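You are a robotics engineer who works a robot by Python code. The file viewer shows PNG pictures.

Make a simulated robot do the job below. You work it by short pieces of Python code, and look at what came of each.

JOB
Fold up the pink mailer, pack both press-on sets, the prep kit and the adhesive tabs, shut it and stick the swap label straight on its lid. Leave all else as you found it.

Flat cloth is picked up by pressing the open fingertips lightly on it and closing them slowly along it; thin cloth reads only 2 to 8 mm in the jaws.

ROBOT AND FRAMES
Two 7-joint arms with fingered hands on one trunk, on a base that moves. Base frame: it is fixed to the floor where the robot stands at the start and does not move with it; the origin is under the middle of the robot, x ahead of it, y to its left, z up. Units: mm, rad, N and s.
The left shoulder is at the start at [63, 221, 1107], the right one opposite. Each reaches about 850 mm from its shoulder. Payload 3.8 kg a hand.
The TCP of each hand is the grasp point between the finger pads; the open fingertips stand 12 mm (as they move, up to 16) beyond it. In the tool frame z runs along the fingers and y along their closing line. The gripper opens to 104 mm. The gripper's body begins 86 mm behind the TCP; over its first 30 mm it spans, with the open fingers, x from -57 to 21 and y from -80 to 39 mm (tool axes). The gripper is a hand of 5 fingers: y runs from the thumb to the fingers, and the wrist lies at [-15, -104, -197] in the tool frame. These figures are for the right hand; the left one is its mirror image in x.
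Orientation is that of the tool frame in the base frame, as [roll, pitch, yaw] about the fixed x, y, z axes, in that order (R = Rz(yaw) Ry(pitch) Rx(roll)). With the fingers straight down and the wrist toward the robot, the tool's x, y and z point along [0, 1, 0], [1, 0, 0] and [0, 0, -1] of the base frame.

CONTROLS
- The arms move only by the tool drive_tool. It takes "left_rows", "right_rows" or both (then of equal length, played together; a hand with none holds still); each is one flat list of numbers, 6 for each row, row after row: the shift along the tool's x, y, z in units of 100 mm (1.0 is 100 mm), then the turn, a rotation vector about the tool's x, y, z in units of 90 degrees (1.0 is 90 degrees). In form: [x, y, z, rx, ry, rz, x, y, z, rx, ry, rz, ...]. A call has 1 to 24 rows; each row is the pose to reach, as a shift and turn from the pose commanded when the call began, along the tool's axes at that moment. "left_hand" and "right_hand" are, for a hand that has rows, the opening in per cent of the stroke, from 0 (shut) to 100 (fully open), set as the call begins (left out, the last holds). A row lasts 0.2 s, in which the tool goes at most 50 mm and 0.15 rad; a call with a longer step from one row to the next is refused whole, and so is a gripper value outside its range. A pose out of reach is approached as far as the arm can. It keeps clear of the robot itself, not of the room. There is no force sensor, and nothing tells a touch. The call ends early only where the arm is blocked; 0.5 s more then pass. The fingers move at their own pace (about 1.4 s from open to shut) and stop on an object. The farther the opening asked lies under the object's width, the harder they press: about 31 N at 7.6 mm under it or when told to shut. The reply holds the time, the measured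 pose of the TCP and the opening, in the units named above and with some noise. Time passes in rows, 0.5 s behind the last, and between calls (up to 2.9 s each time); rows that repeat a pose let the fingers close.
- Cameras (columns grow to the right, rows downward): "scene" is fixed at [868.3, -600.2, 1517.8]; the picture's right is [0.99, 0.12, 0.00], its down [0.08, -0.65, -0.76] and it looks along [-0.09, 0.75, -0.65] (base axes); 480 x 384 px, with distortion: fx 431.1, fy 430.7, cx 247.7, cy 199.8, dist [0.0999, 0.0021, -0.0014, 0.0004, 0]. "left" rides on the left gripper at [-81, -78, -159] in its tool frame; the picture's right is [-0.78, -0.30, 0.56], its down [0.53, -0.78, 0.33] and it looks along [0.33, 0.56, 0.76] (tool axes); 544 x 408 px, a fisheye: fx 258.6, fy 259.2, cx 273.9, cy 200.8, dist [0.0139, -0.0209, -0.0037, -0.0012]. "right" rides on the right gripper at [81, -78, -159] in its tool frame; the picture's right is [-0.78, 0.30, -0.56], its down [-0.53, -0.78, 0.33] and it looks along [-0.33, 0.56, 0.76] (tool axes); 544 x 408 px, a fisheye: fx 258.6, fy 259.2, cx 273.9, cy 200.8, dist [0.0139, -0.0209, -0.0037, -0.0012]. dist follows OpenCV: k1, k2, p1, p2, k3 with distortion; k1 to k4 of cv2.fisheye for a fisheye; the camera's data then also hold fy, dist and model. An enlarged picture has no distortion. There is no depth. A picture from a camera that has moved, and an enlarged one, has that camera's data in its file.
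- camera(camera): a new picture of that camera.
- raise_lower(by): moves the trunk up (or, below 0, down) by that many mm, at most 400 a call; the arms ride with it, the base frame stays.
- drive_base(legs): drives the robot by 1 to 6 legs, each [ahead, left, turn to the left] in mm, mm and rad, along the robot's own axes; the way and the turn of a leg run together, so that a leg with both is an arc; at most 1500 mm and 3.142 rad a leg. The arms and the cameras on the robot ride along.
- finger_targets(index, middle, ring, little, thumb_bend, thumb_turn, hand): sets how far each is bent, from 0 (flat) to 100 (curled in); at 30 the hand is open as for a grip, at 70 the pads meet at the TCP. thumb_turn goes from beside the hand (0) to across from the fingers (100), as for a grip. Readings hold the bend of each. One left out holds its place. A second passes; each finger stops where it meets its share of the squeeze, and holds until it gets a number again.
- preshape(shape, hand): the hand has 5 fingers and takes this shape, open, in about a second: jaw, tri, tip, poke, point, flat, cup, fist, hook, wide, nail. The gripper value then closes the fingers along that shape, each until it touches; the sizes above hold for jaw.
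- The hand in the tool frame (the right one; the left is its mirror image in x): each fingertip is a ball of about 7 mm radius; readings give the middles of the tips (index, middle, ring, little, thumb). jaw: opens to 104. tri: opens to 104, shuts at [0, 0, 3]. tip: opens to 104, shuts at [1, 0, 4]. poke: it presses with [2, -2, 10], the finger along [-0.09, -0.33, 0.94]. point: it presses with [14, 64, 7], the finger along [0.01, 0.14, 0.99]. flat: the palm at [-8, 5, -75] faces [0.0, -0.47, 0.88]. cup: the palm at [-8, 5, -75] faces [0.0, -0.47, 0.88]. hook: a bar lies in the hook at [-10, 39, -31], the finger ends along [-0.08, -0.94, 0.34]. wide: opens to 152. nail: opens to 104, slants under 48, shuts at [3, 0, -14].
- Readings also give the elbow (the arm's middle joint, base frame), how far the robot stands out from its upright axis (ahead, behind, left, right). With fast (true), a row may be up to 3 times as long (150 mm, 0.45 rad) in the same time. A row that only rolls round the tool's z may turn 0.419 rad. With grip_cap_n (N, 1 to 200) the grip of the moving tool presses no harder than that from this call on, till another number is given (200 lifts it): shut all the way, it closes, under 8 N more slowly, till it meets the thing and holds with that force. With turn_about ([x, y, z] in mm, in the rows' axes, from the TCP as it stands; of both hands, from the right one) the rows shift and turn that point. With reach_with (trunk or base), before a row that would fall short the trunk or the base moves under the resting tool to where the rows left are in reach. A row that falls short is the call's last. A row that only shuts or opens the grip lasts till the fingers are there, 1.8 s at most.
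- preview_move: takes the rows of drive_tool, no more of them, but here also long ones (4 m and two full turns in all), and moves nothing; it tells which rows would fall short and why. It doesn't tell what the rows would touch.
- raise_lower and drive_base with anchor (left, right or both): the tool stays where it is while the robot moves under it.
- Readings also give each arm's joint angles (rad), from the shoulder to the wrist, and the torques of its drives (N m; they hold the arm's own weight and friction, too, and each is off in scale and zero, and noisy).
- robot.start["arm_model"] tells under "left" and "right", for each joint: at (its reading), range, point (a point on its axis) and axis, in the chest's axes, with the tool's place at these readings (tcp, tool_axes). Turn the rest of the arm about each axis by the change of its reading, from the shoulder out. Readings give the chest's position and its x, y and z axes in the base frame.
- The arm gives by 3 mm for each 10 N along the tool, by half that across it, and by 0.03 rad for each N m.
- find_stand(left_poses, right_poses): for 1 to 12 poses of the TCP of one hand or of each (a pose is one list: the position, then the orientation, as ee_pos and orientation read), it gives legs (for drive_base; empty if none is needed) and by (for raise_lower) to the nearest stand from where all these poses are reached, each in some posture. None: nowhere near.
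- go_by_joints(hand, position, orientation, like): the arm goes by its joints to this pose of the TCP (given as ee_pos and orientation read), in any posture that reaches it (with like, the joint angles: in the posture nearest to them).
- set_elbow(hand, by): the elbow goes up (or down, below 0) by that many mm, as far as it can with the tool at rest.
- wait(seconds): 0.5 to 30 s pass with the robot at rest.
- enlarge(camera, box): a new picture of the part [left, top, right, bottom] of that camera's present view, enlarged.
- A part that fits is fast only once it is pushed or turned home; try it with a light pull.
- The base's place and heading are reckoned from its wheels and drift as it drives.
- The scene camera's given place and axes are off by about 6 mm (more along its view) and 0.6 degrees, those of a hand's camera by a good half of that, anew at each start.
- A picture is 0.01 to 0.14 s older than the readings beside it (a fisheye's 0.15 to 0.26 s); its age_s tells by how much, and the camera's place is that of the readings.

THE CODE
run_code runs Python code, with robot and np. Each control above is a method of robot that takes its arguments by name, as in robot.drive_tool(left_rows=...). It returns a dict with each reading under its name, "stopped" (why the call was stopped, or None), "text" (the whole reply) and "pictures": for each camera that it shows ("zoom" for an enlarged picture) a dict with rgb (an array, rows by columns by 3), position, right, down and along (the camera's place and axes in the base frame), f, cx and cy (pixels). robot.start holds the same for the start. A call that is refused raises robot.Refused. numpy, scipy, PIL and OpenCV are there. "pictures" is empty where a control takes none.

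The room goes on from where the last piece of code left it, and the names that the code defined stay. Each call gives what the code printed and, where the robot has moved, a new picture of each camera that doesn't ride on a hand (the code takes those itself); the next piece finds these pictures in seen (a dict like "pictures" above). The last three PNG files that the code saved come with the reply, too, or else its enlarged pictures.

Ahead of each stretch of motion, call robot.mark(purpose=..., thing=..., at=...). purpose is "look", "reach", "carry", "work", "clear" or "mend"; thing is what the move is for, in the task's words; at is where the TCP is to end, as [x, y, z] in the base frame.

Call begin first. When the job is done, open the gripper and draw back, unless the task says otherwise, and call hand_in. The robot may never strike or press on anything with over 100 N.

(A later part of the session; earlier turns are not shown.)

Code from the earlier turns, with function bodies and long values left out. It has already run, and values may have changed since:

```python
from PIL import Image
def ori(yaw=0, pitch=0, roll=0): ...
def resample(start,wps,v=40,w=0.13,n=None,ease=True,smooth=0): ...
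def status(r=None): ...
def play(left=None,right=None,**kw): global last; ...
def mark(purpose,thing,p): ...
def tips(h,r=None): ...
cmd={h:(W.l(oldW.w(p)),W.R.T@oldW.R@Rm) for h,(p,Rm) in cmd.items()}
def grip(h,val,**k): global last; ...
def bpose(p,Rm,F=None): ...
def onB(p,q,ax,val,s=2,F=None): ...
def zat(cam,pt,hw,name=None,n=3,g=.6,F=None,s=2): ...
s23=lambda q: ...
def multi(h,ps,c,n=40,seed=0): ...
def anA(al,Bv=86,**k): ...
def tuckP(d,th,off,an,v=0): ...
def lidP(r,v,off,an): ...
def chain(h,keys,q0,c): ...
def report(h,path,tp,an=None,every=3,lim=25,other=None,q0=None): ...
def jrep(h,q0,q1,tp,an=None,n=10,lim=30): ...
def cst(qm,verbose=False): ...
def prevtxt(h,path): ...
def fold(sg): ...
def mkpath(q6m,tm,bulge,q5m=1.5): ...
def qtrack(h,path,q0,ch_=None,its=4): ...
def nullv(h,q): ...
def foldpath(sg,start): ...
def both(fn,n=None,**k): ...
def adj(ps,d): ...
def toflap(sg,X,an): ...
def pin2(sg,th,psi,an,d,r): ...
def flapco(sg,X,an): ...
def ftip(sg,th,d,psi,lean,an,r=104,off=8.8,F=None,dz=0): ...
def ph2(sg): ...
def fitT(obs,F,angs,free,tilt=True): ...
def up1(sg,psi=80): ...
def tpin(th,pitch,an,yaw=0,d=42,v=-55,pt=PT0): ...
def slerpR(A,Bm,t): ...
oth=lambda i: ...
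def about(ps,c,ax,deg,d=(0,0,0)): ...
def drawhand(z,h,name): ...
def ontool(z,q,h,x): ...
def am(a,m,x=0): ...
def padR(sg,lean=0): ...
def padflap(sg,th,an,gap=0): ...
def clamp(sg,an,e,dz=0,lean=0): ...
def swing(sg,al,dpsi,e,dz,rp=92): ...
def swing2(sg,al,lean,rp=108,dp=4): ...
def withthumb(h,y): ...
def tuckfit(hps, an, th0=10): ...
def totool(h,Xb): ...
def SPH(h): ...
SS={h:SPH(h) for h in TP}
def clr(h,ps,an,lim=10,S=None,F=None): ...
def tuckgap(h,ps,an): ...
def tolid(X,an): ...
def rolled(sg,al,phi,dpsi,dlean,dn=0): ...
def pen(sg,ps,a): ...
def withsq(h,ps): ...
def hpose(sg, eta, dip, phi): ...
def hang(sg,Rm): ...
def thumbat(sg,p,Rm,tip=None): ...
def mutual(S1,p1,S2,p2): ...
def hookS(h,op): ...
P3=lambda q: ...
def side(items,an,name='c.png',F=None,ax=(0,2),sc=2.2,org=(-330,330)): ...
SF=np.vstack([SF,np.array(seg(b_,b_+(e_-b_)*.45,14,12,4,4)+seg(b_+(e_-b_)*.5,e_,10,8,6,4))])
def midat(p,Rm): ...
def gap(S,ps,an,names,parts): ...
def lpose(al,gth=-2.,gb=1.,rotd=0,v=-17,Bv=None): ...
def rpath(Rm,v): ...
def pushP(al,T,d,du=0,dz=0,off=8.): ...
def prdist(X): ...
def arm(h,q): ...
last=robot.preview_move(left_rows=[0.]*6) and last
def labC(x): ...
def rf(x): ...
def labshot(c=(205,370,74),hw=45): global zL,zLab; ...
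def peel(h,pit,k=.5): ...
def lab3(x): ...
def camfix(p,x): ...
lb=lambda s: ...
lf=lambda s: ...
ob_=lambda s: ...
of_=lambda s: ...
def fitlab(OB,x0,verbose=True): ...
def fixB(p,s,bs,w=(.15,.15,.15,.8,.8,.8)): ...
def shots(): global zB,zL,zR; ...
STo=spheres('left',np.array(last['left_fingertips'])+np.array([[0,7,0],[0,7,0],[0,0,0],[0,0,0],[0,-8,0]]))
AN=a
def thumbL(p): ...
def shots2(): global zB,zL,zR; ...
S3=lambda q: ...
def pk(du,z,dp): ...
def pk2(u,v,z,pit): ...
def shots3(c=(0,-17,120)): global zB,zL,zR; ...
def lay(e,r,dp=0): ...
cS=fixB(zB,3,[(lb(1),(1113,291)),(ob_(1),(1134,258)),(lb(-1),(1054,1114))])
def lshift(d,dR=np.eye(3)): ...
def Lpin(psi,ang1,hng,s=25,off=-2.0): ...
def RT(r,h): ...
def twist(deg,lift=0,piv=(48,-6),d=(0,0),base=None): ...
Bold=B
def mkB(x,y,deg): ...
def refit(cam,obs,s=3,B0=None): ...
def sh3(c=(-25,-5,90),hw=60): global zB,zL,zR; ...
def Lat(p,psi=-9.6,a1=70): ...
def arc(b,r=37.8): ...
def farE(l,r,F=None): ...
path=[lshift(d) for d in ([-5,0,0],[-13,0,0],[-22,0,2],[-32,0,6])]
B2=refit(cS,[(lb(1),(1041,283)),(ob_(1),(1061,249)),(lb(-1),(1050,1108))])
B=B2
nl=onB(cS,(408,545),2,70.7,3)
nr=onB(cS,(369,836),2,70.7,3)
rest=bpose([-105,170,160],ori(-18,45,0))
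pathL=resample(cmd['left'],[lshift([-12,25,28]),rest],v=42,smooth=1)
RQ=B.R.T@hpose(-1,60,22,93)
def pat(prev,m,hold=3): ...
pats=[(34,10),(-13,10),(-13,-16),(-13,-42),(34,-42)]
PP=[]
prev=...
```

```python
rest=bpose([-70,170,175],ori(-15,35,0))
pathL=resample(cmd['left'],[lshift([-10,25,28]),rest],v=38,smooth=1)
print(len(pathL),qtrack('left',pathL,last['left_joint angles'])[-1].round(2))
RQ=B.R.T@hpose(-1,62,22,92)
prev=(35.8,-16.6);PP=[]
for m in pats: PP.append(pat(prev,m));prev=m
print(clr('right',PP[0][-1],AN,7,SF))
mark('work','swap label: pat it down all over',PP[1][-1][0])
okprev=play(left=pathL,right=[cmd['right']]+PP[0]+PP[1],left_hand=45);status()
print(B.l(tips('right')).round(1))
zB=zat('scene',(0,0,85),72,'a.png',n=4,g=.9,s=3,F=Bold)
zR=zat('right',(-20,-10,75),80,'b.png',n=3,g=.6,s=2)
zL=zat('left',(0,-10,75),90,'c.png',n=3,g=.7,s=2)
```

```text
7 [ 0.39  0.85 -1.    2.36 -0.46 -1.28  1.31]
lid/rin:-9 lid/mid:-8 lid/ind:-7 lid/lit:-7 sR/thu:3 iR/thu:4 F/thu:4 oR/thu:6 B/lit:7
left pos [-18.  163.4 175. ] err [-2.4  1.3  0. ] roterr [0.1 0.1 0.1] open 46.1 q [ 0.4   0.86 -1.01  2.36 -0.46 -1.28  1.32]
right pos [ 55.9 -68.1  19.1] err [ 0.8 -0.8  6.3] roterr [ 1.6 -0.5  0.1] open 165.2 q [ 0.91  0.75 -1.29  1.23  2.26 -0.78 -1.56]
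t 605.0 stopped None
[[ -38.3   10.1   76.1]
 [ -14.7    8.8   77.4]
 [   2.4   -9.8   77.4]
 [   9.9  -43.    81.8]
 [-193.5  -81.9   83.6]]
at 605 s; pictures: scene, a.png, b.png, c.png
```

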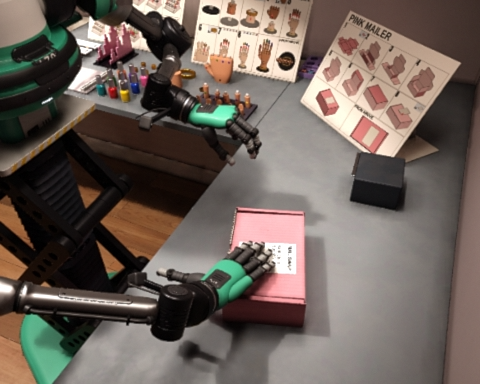

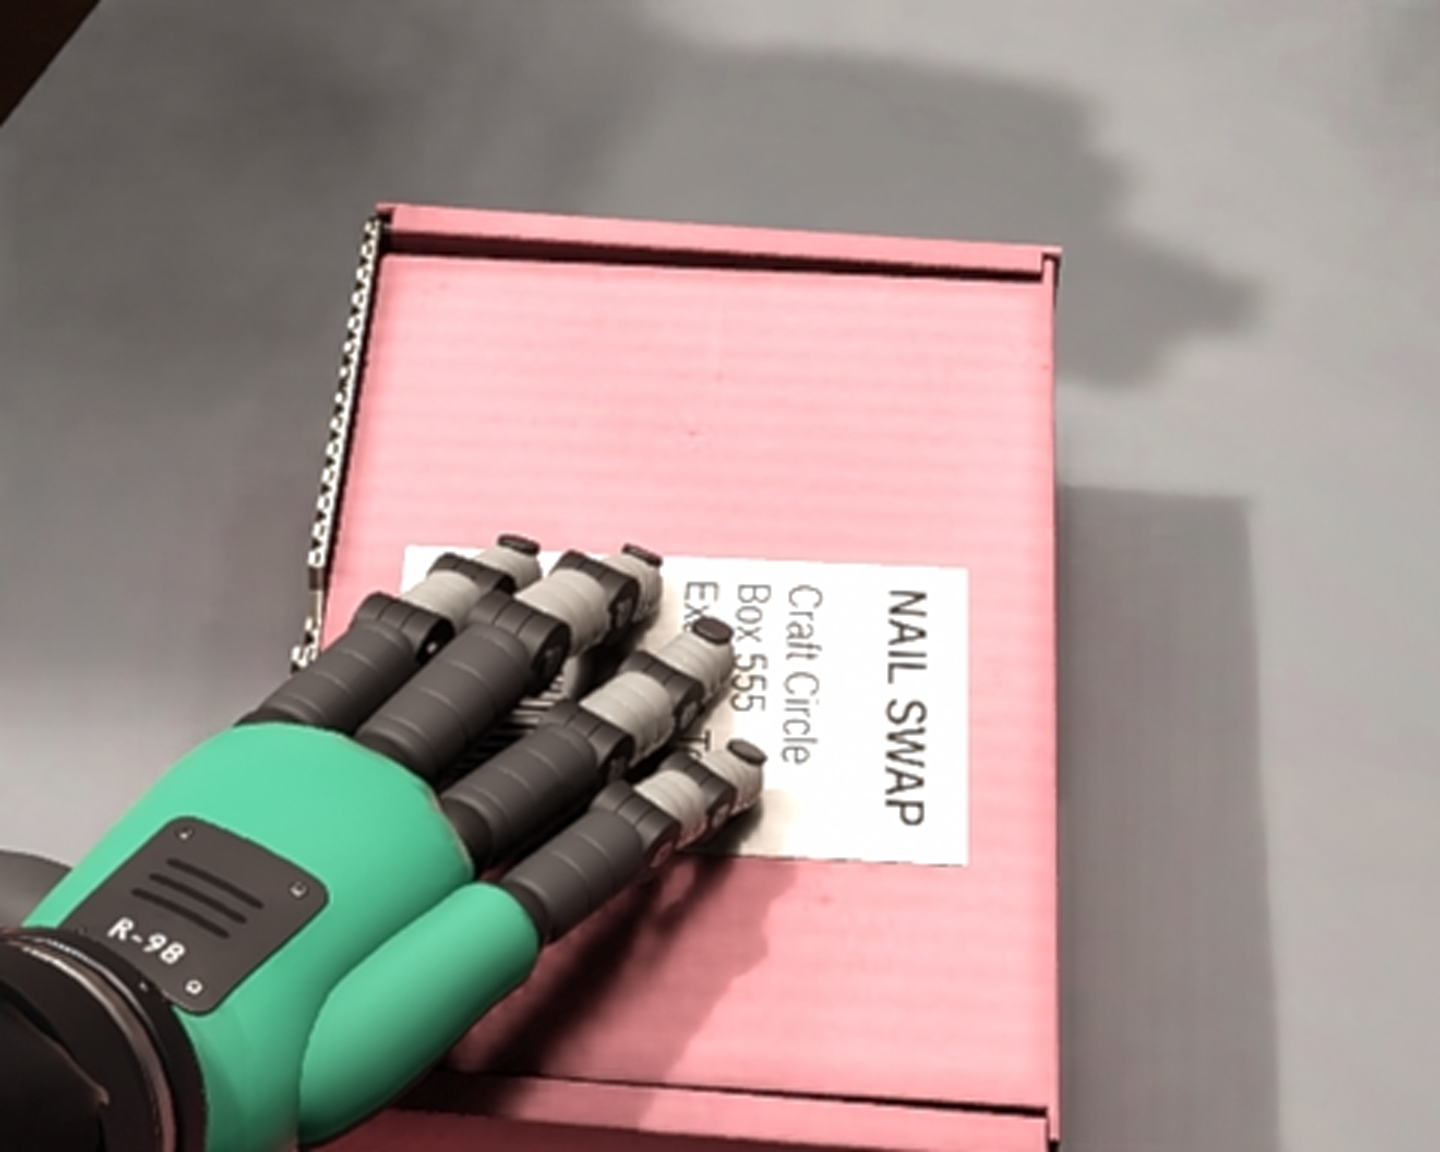

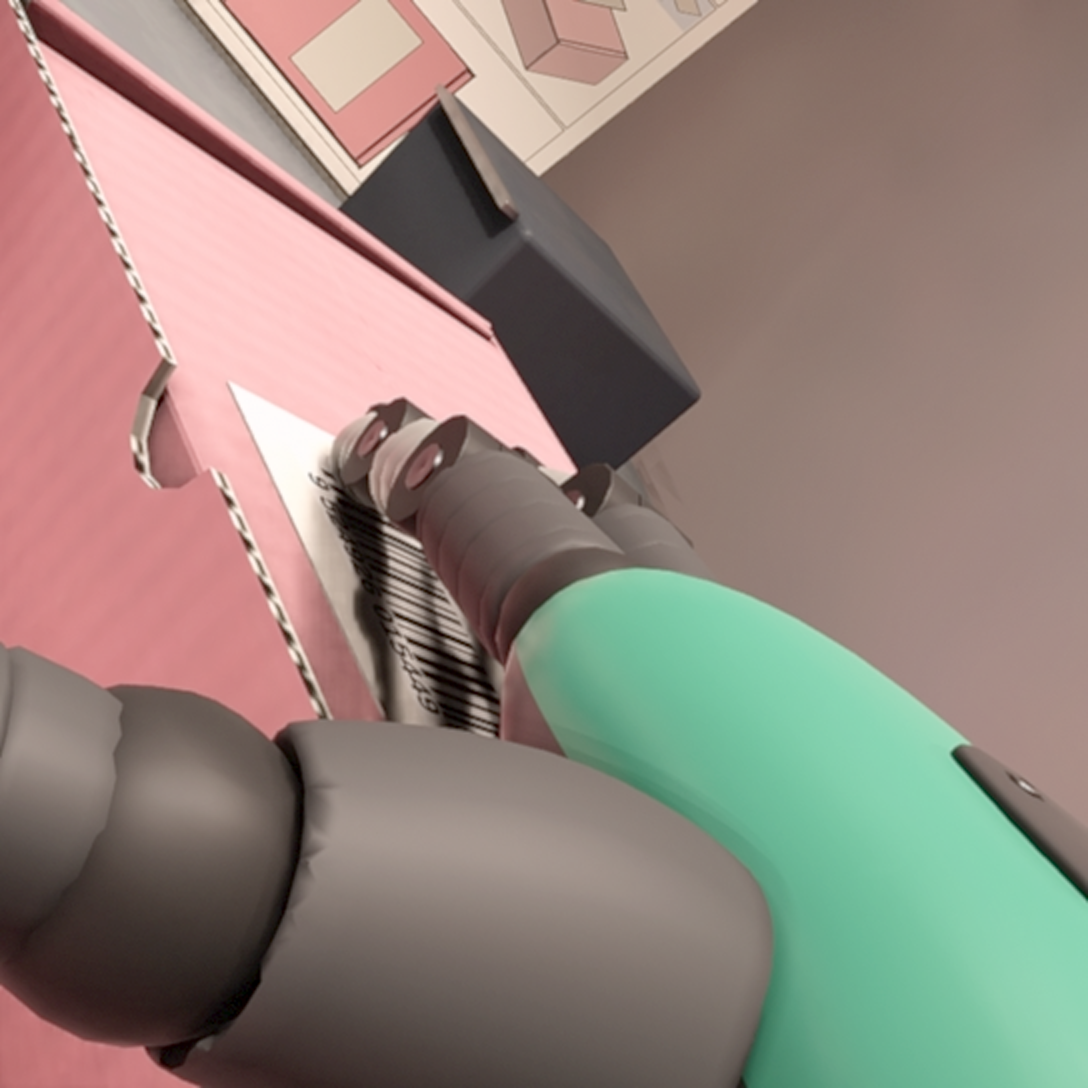

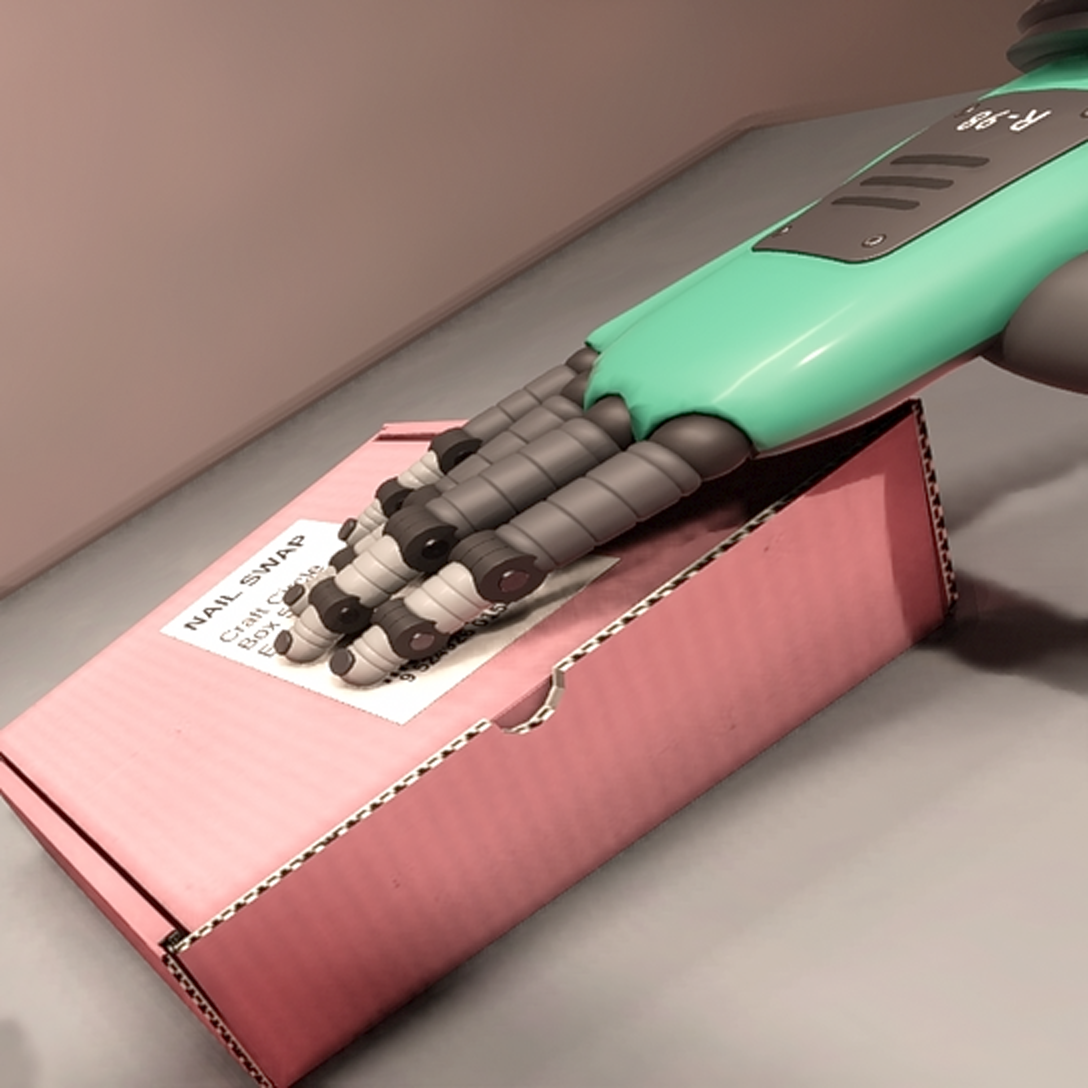

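```python
mark('work','swap label: pat it down all over',PP[4][-1][0])
okprev=play(right=PP[2]+PP[3],left=[cmd['left']],left_hand=100)
print(B.l(tips('right')).round(1))
if okprev:
    okprev=play(right=PP[4]);print(B.l(tips('right')).round(1))
if okprev:
    away=midat([-35,-185,185],B.R.T@hpose(-1,52,25,90))
    pathR=[midat([34,-42,78],RQ),midat([34,-43,92],RQ)]+resample(midat([34,-43,92],RQ),[midat([20,-80,130],RQ),away],v=42,smooth=1)
    print(qtrack('right',pathR,last['right_joint angles'])[-1].round(2))
    mark('clear','pink mailer: hands clear',away[0])
    okprev=play(right=pathR)
status()
zB=zat('scene',(0,0,85),80,'a.png',n=6,g=.9,s=3,F=Bold)
zR=zat('right',(0,-10,55),110,'b.png',n=3,g=.7,s=2)
zL=zat('left',(0,-10,55),105,'c.png',n=3,g=.7,s=2)
```

```text
[[ -37.7  -39.2   75.8]
 [ -13.5  -41.1   77. ]
 [   3.1  -59.    77. ]
 [  10.6  -92.2   81.5]
 [-192.8 -131.2   83.8]]
[[   8.1  -41.4   77.5]
 [  33.1  -42.4   78.5]
 [  48.   -60.5   79.2]
 [  55.8  -93.6   82.6]
 [-147.7 -132.    85.1]]
[ 1.06  1.15 -1.22  1.32  2.31 -1.   -1.39]
left pos [-16.9 163.4 173.7] err [-1.4  1.2 -1.3] roterr [0.1 0.1 0.1] open 98.9 q [ 0.4   0.86 -1.02  2.36 -0.46 -1.28  1.32]
right pos [  67.8 -255.6  140.9] err [-0.5  0.2  2.7] roterr [-0.  -0.1  0.2] open 164.7 q [ 1.07  1.14 -1.23  1.31  2.31 -1.01 -1.4 ]
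t 612.2 stopped None
at 612 s; pictures: scene, a.png, b.png, c.png
```

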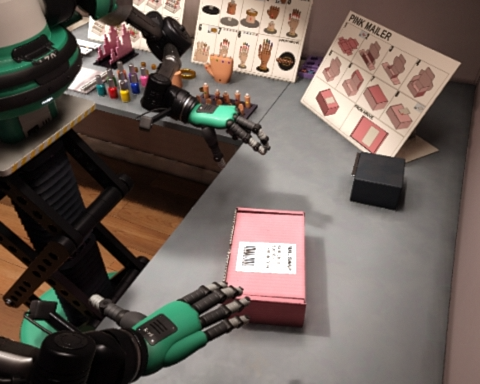

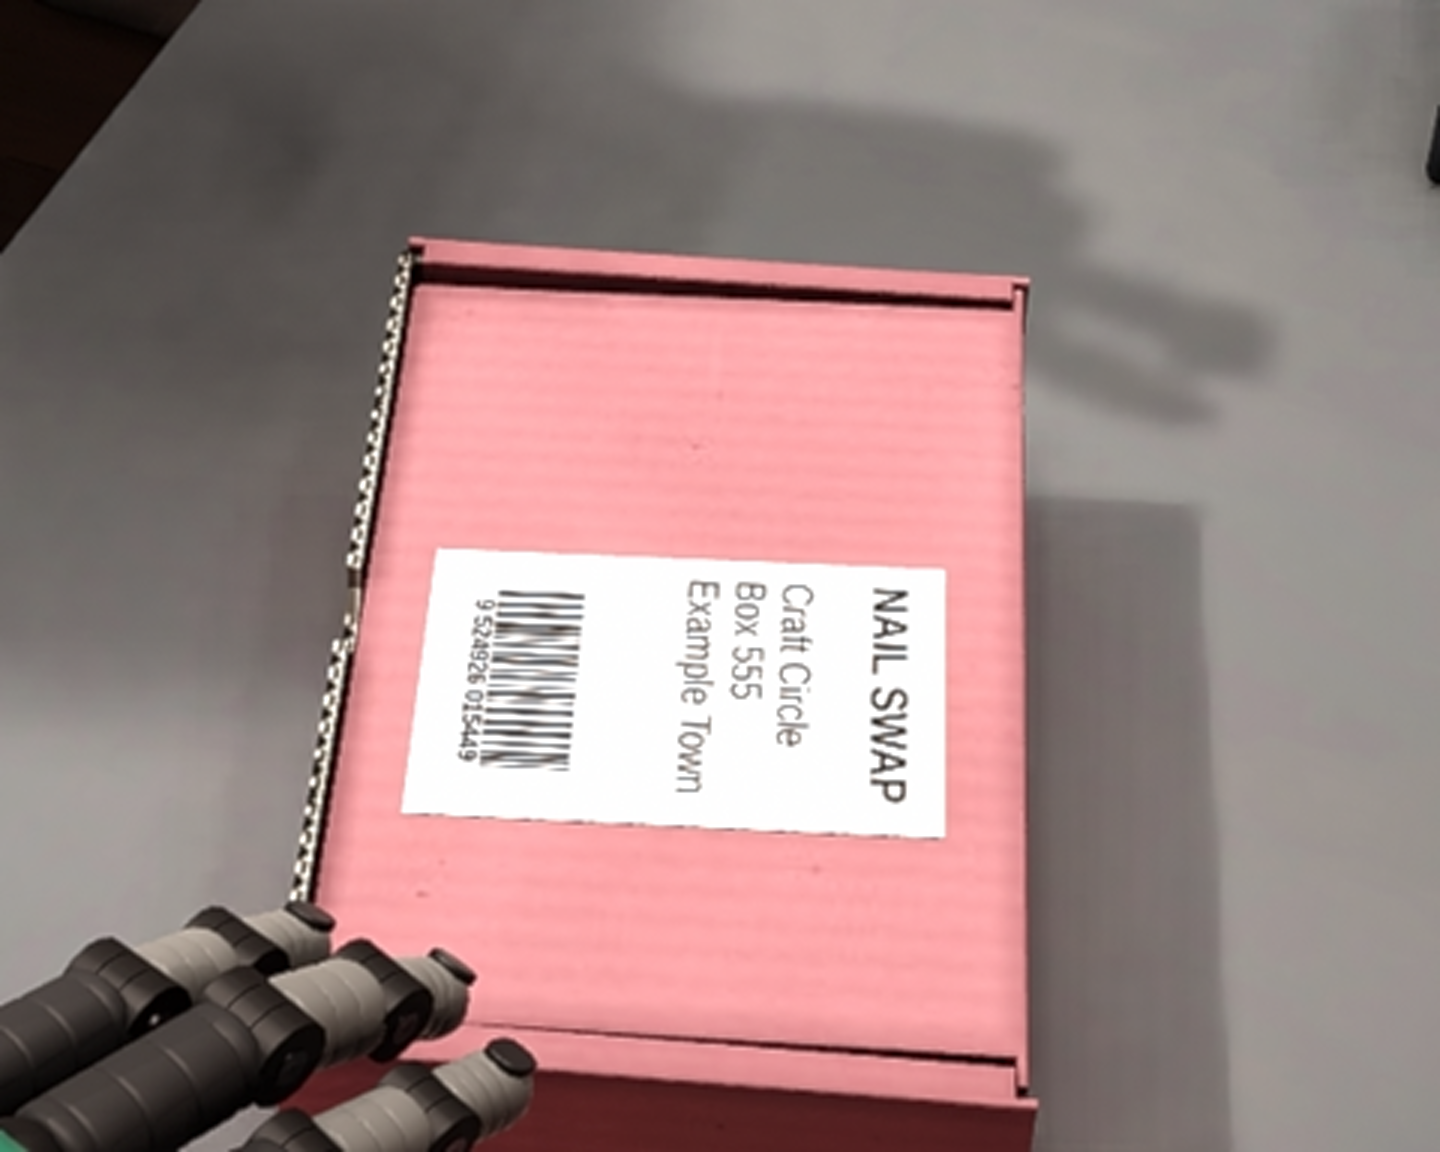

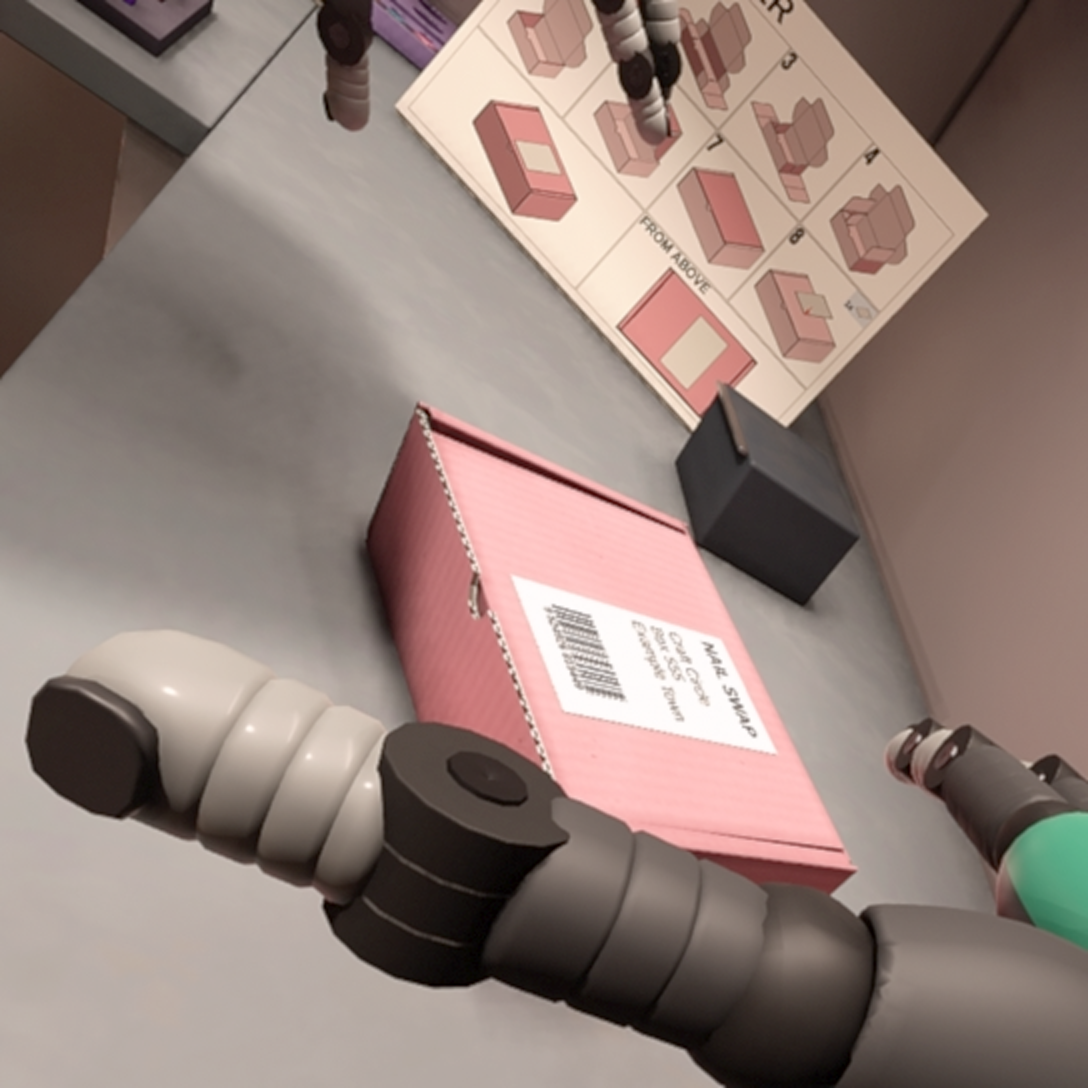

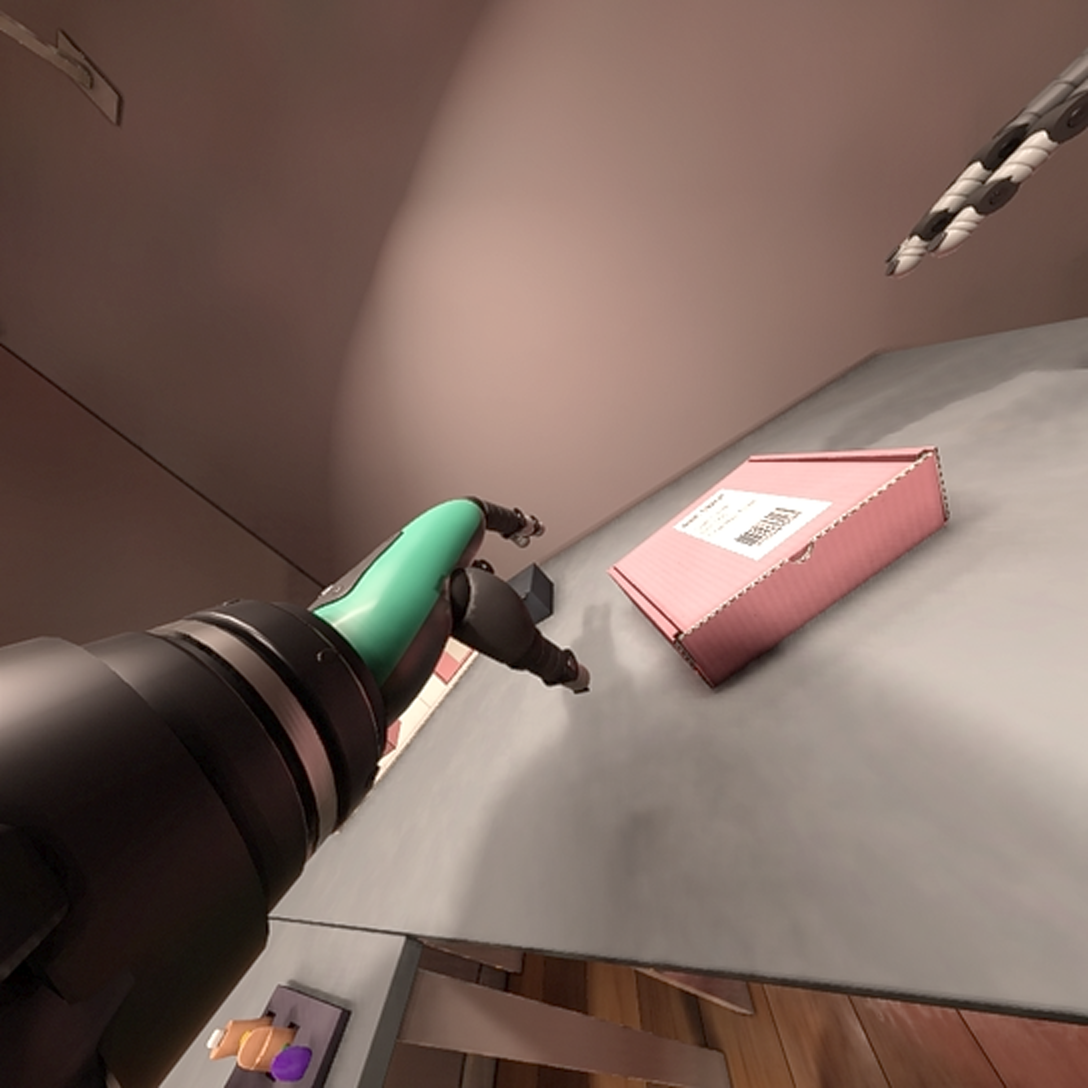

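```python
cF=fixB(zB,3,[(lb(1),(1011,311)),(ob_(1),(1029,280)),(lb(-1),(1018,1057)),(of_(1),(409,238))])
C=[onB(cF,q,2,z,3) for q,z in (((945,570),75.2),((945,837),75.2),((402,812),70.7),((437,548),70.7))]
print(C,'centre',np.mean(C,0).round(1))
print('skew',[round(float(np.degrees(np.arctan2(*(a_-b_)[[1,0]]))),1) for a_,b_ in ((C[0],C[3]),(C[1],C[2]))],[round(float(np.degrees(np.arctan2((b_-a_)[0],(a_-b_)[1]))),1) for a_,b_ in ((C[0],C[1]),(C[3],C[2]))])
s0=robot.start['pictures']['scene']['rgb'];s1=robot.camera(camera='scene')['pictures']['scene']['rgb']
im=np.hstack([s0,s1]).astype(np.uint8);Image.fromarray(im).resize((1920,768),Image.LANCZOS).save('a.png')
Image.fromarray(np.vstack([s0[:210,50:470],s1[:210,50:470]]).astype(np.uint8)).resize((1260,1260),Image.LANCZOS).save('b.png')
z=zat('left',(0,-10,55),62,'c.png',n=3,g=.7,s=2)
```

```text
cam [-1.7  2.1 -0.6 -0.  -0.2  0. ] [0.5 0.3 0.3 0.2]
[array([56.1, 21.9, 75.2]), array([ 56.8, -53.9,  75.2]), array([-57.4, -54.8,  70.7]), array([-58.1,  21.5,  70.7])] centre [ -0.6 -16.3  73. ]
skew [0.2, 0.5] [0.5, 0.5]
at 612 s; pictures: a.png, b.png, c.png
```

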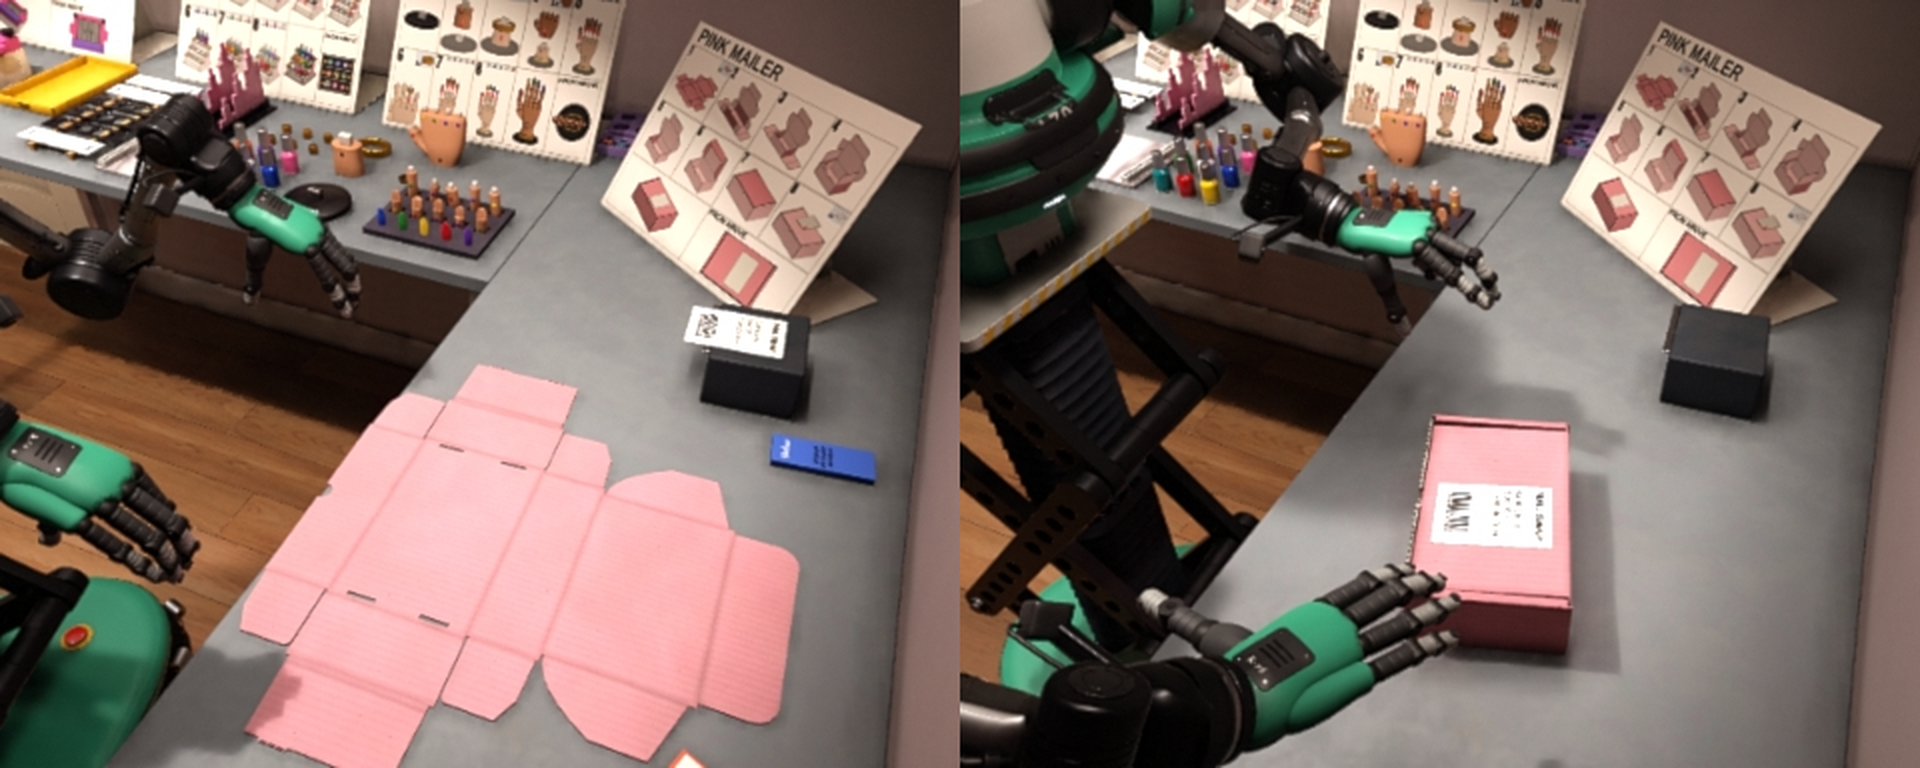

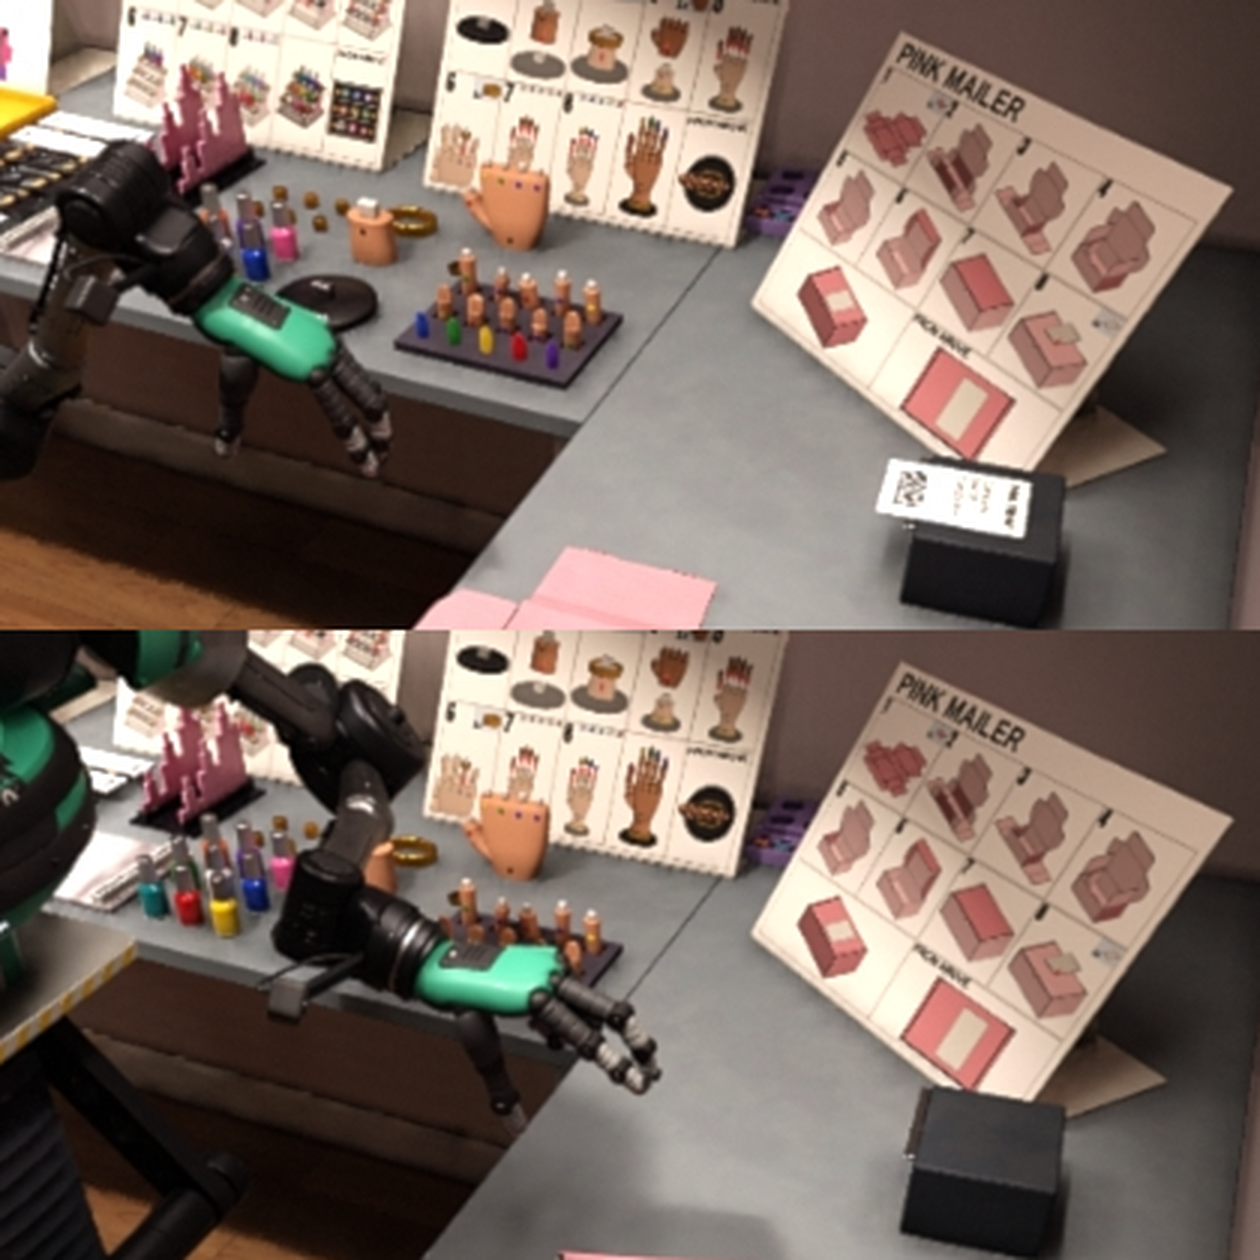

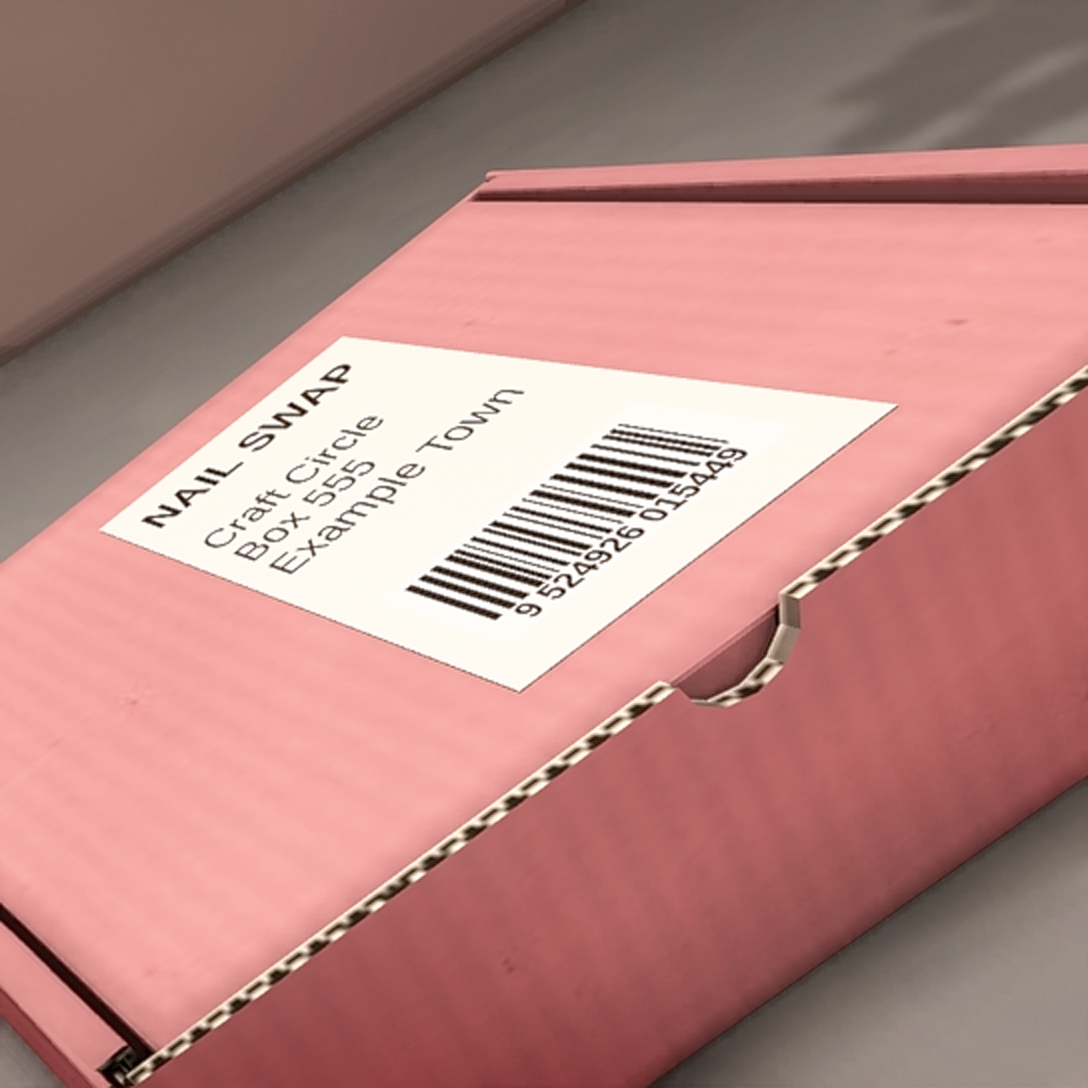

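Request:
hand_in()

```text
Handed in.
```

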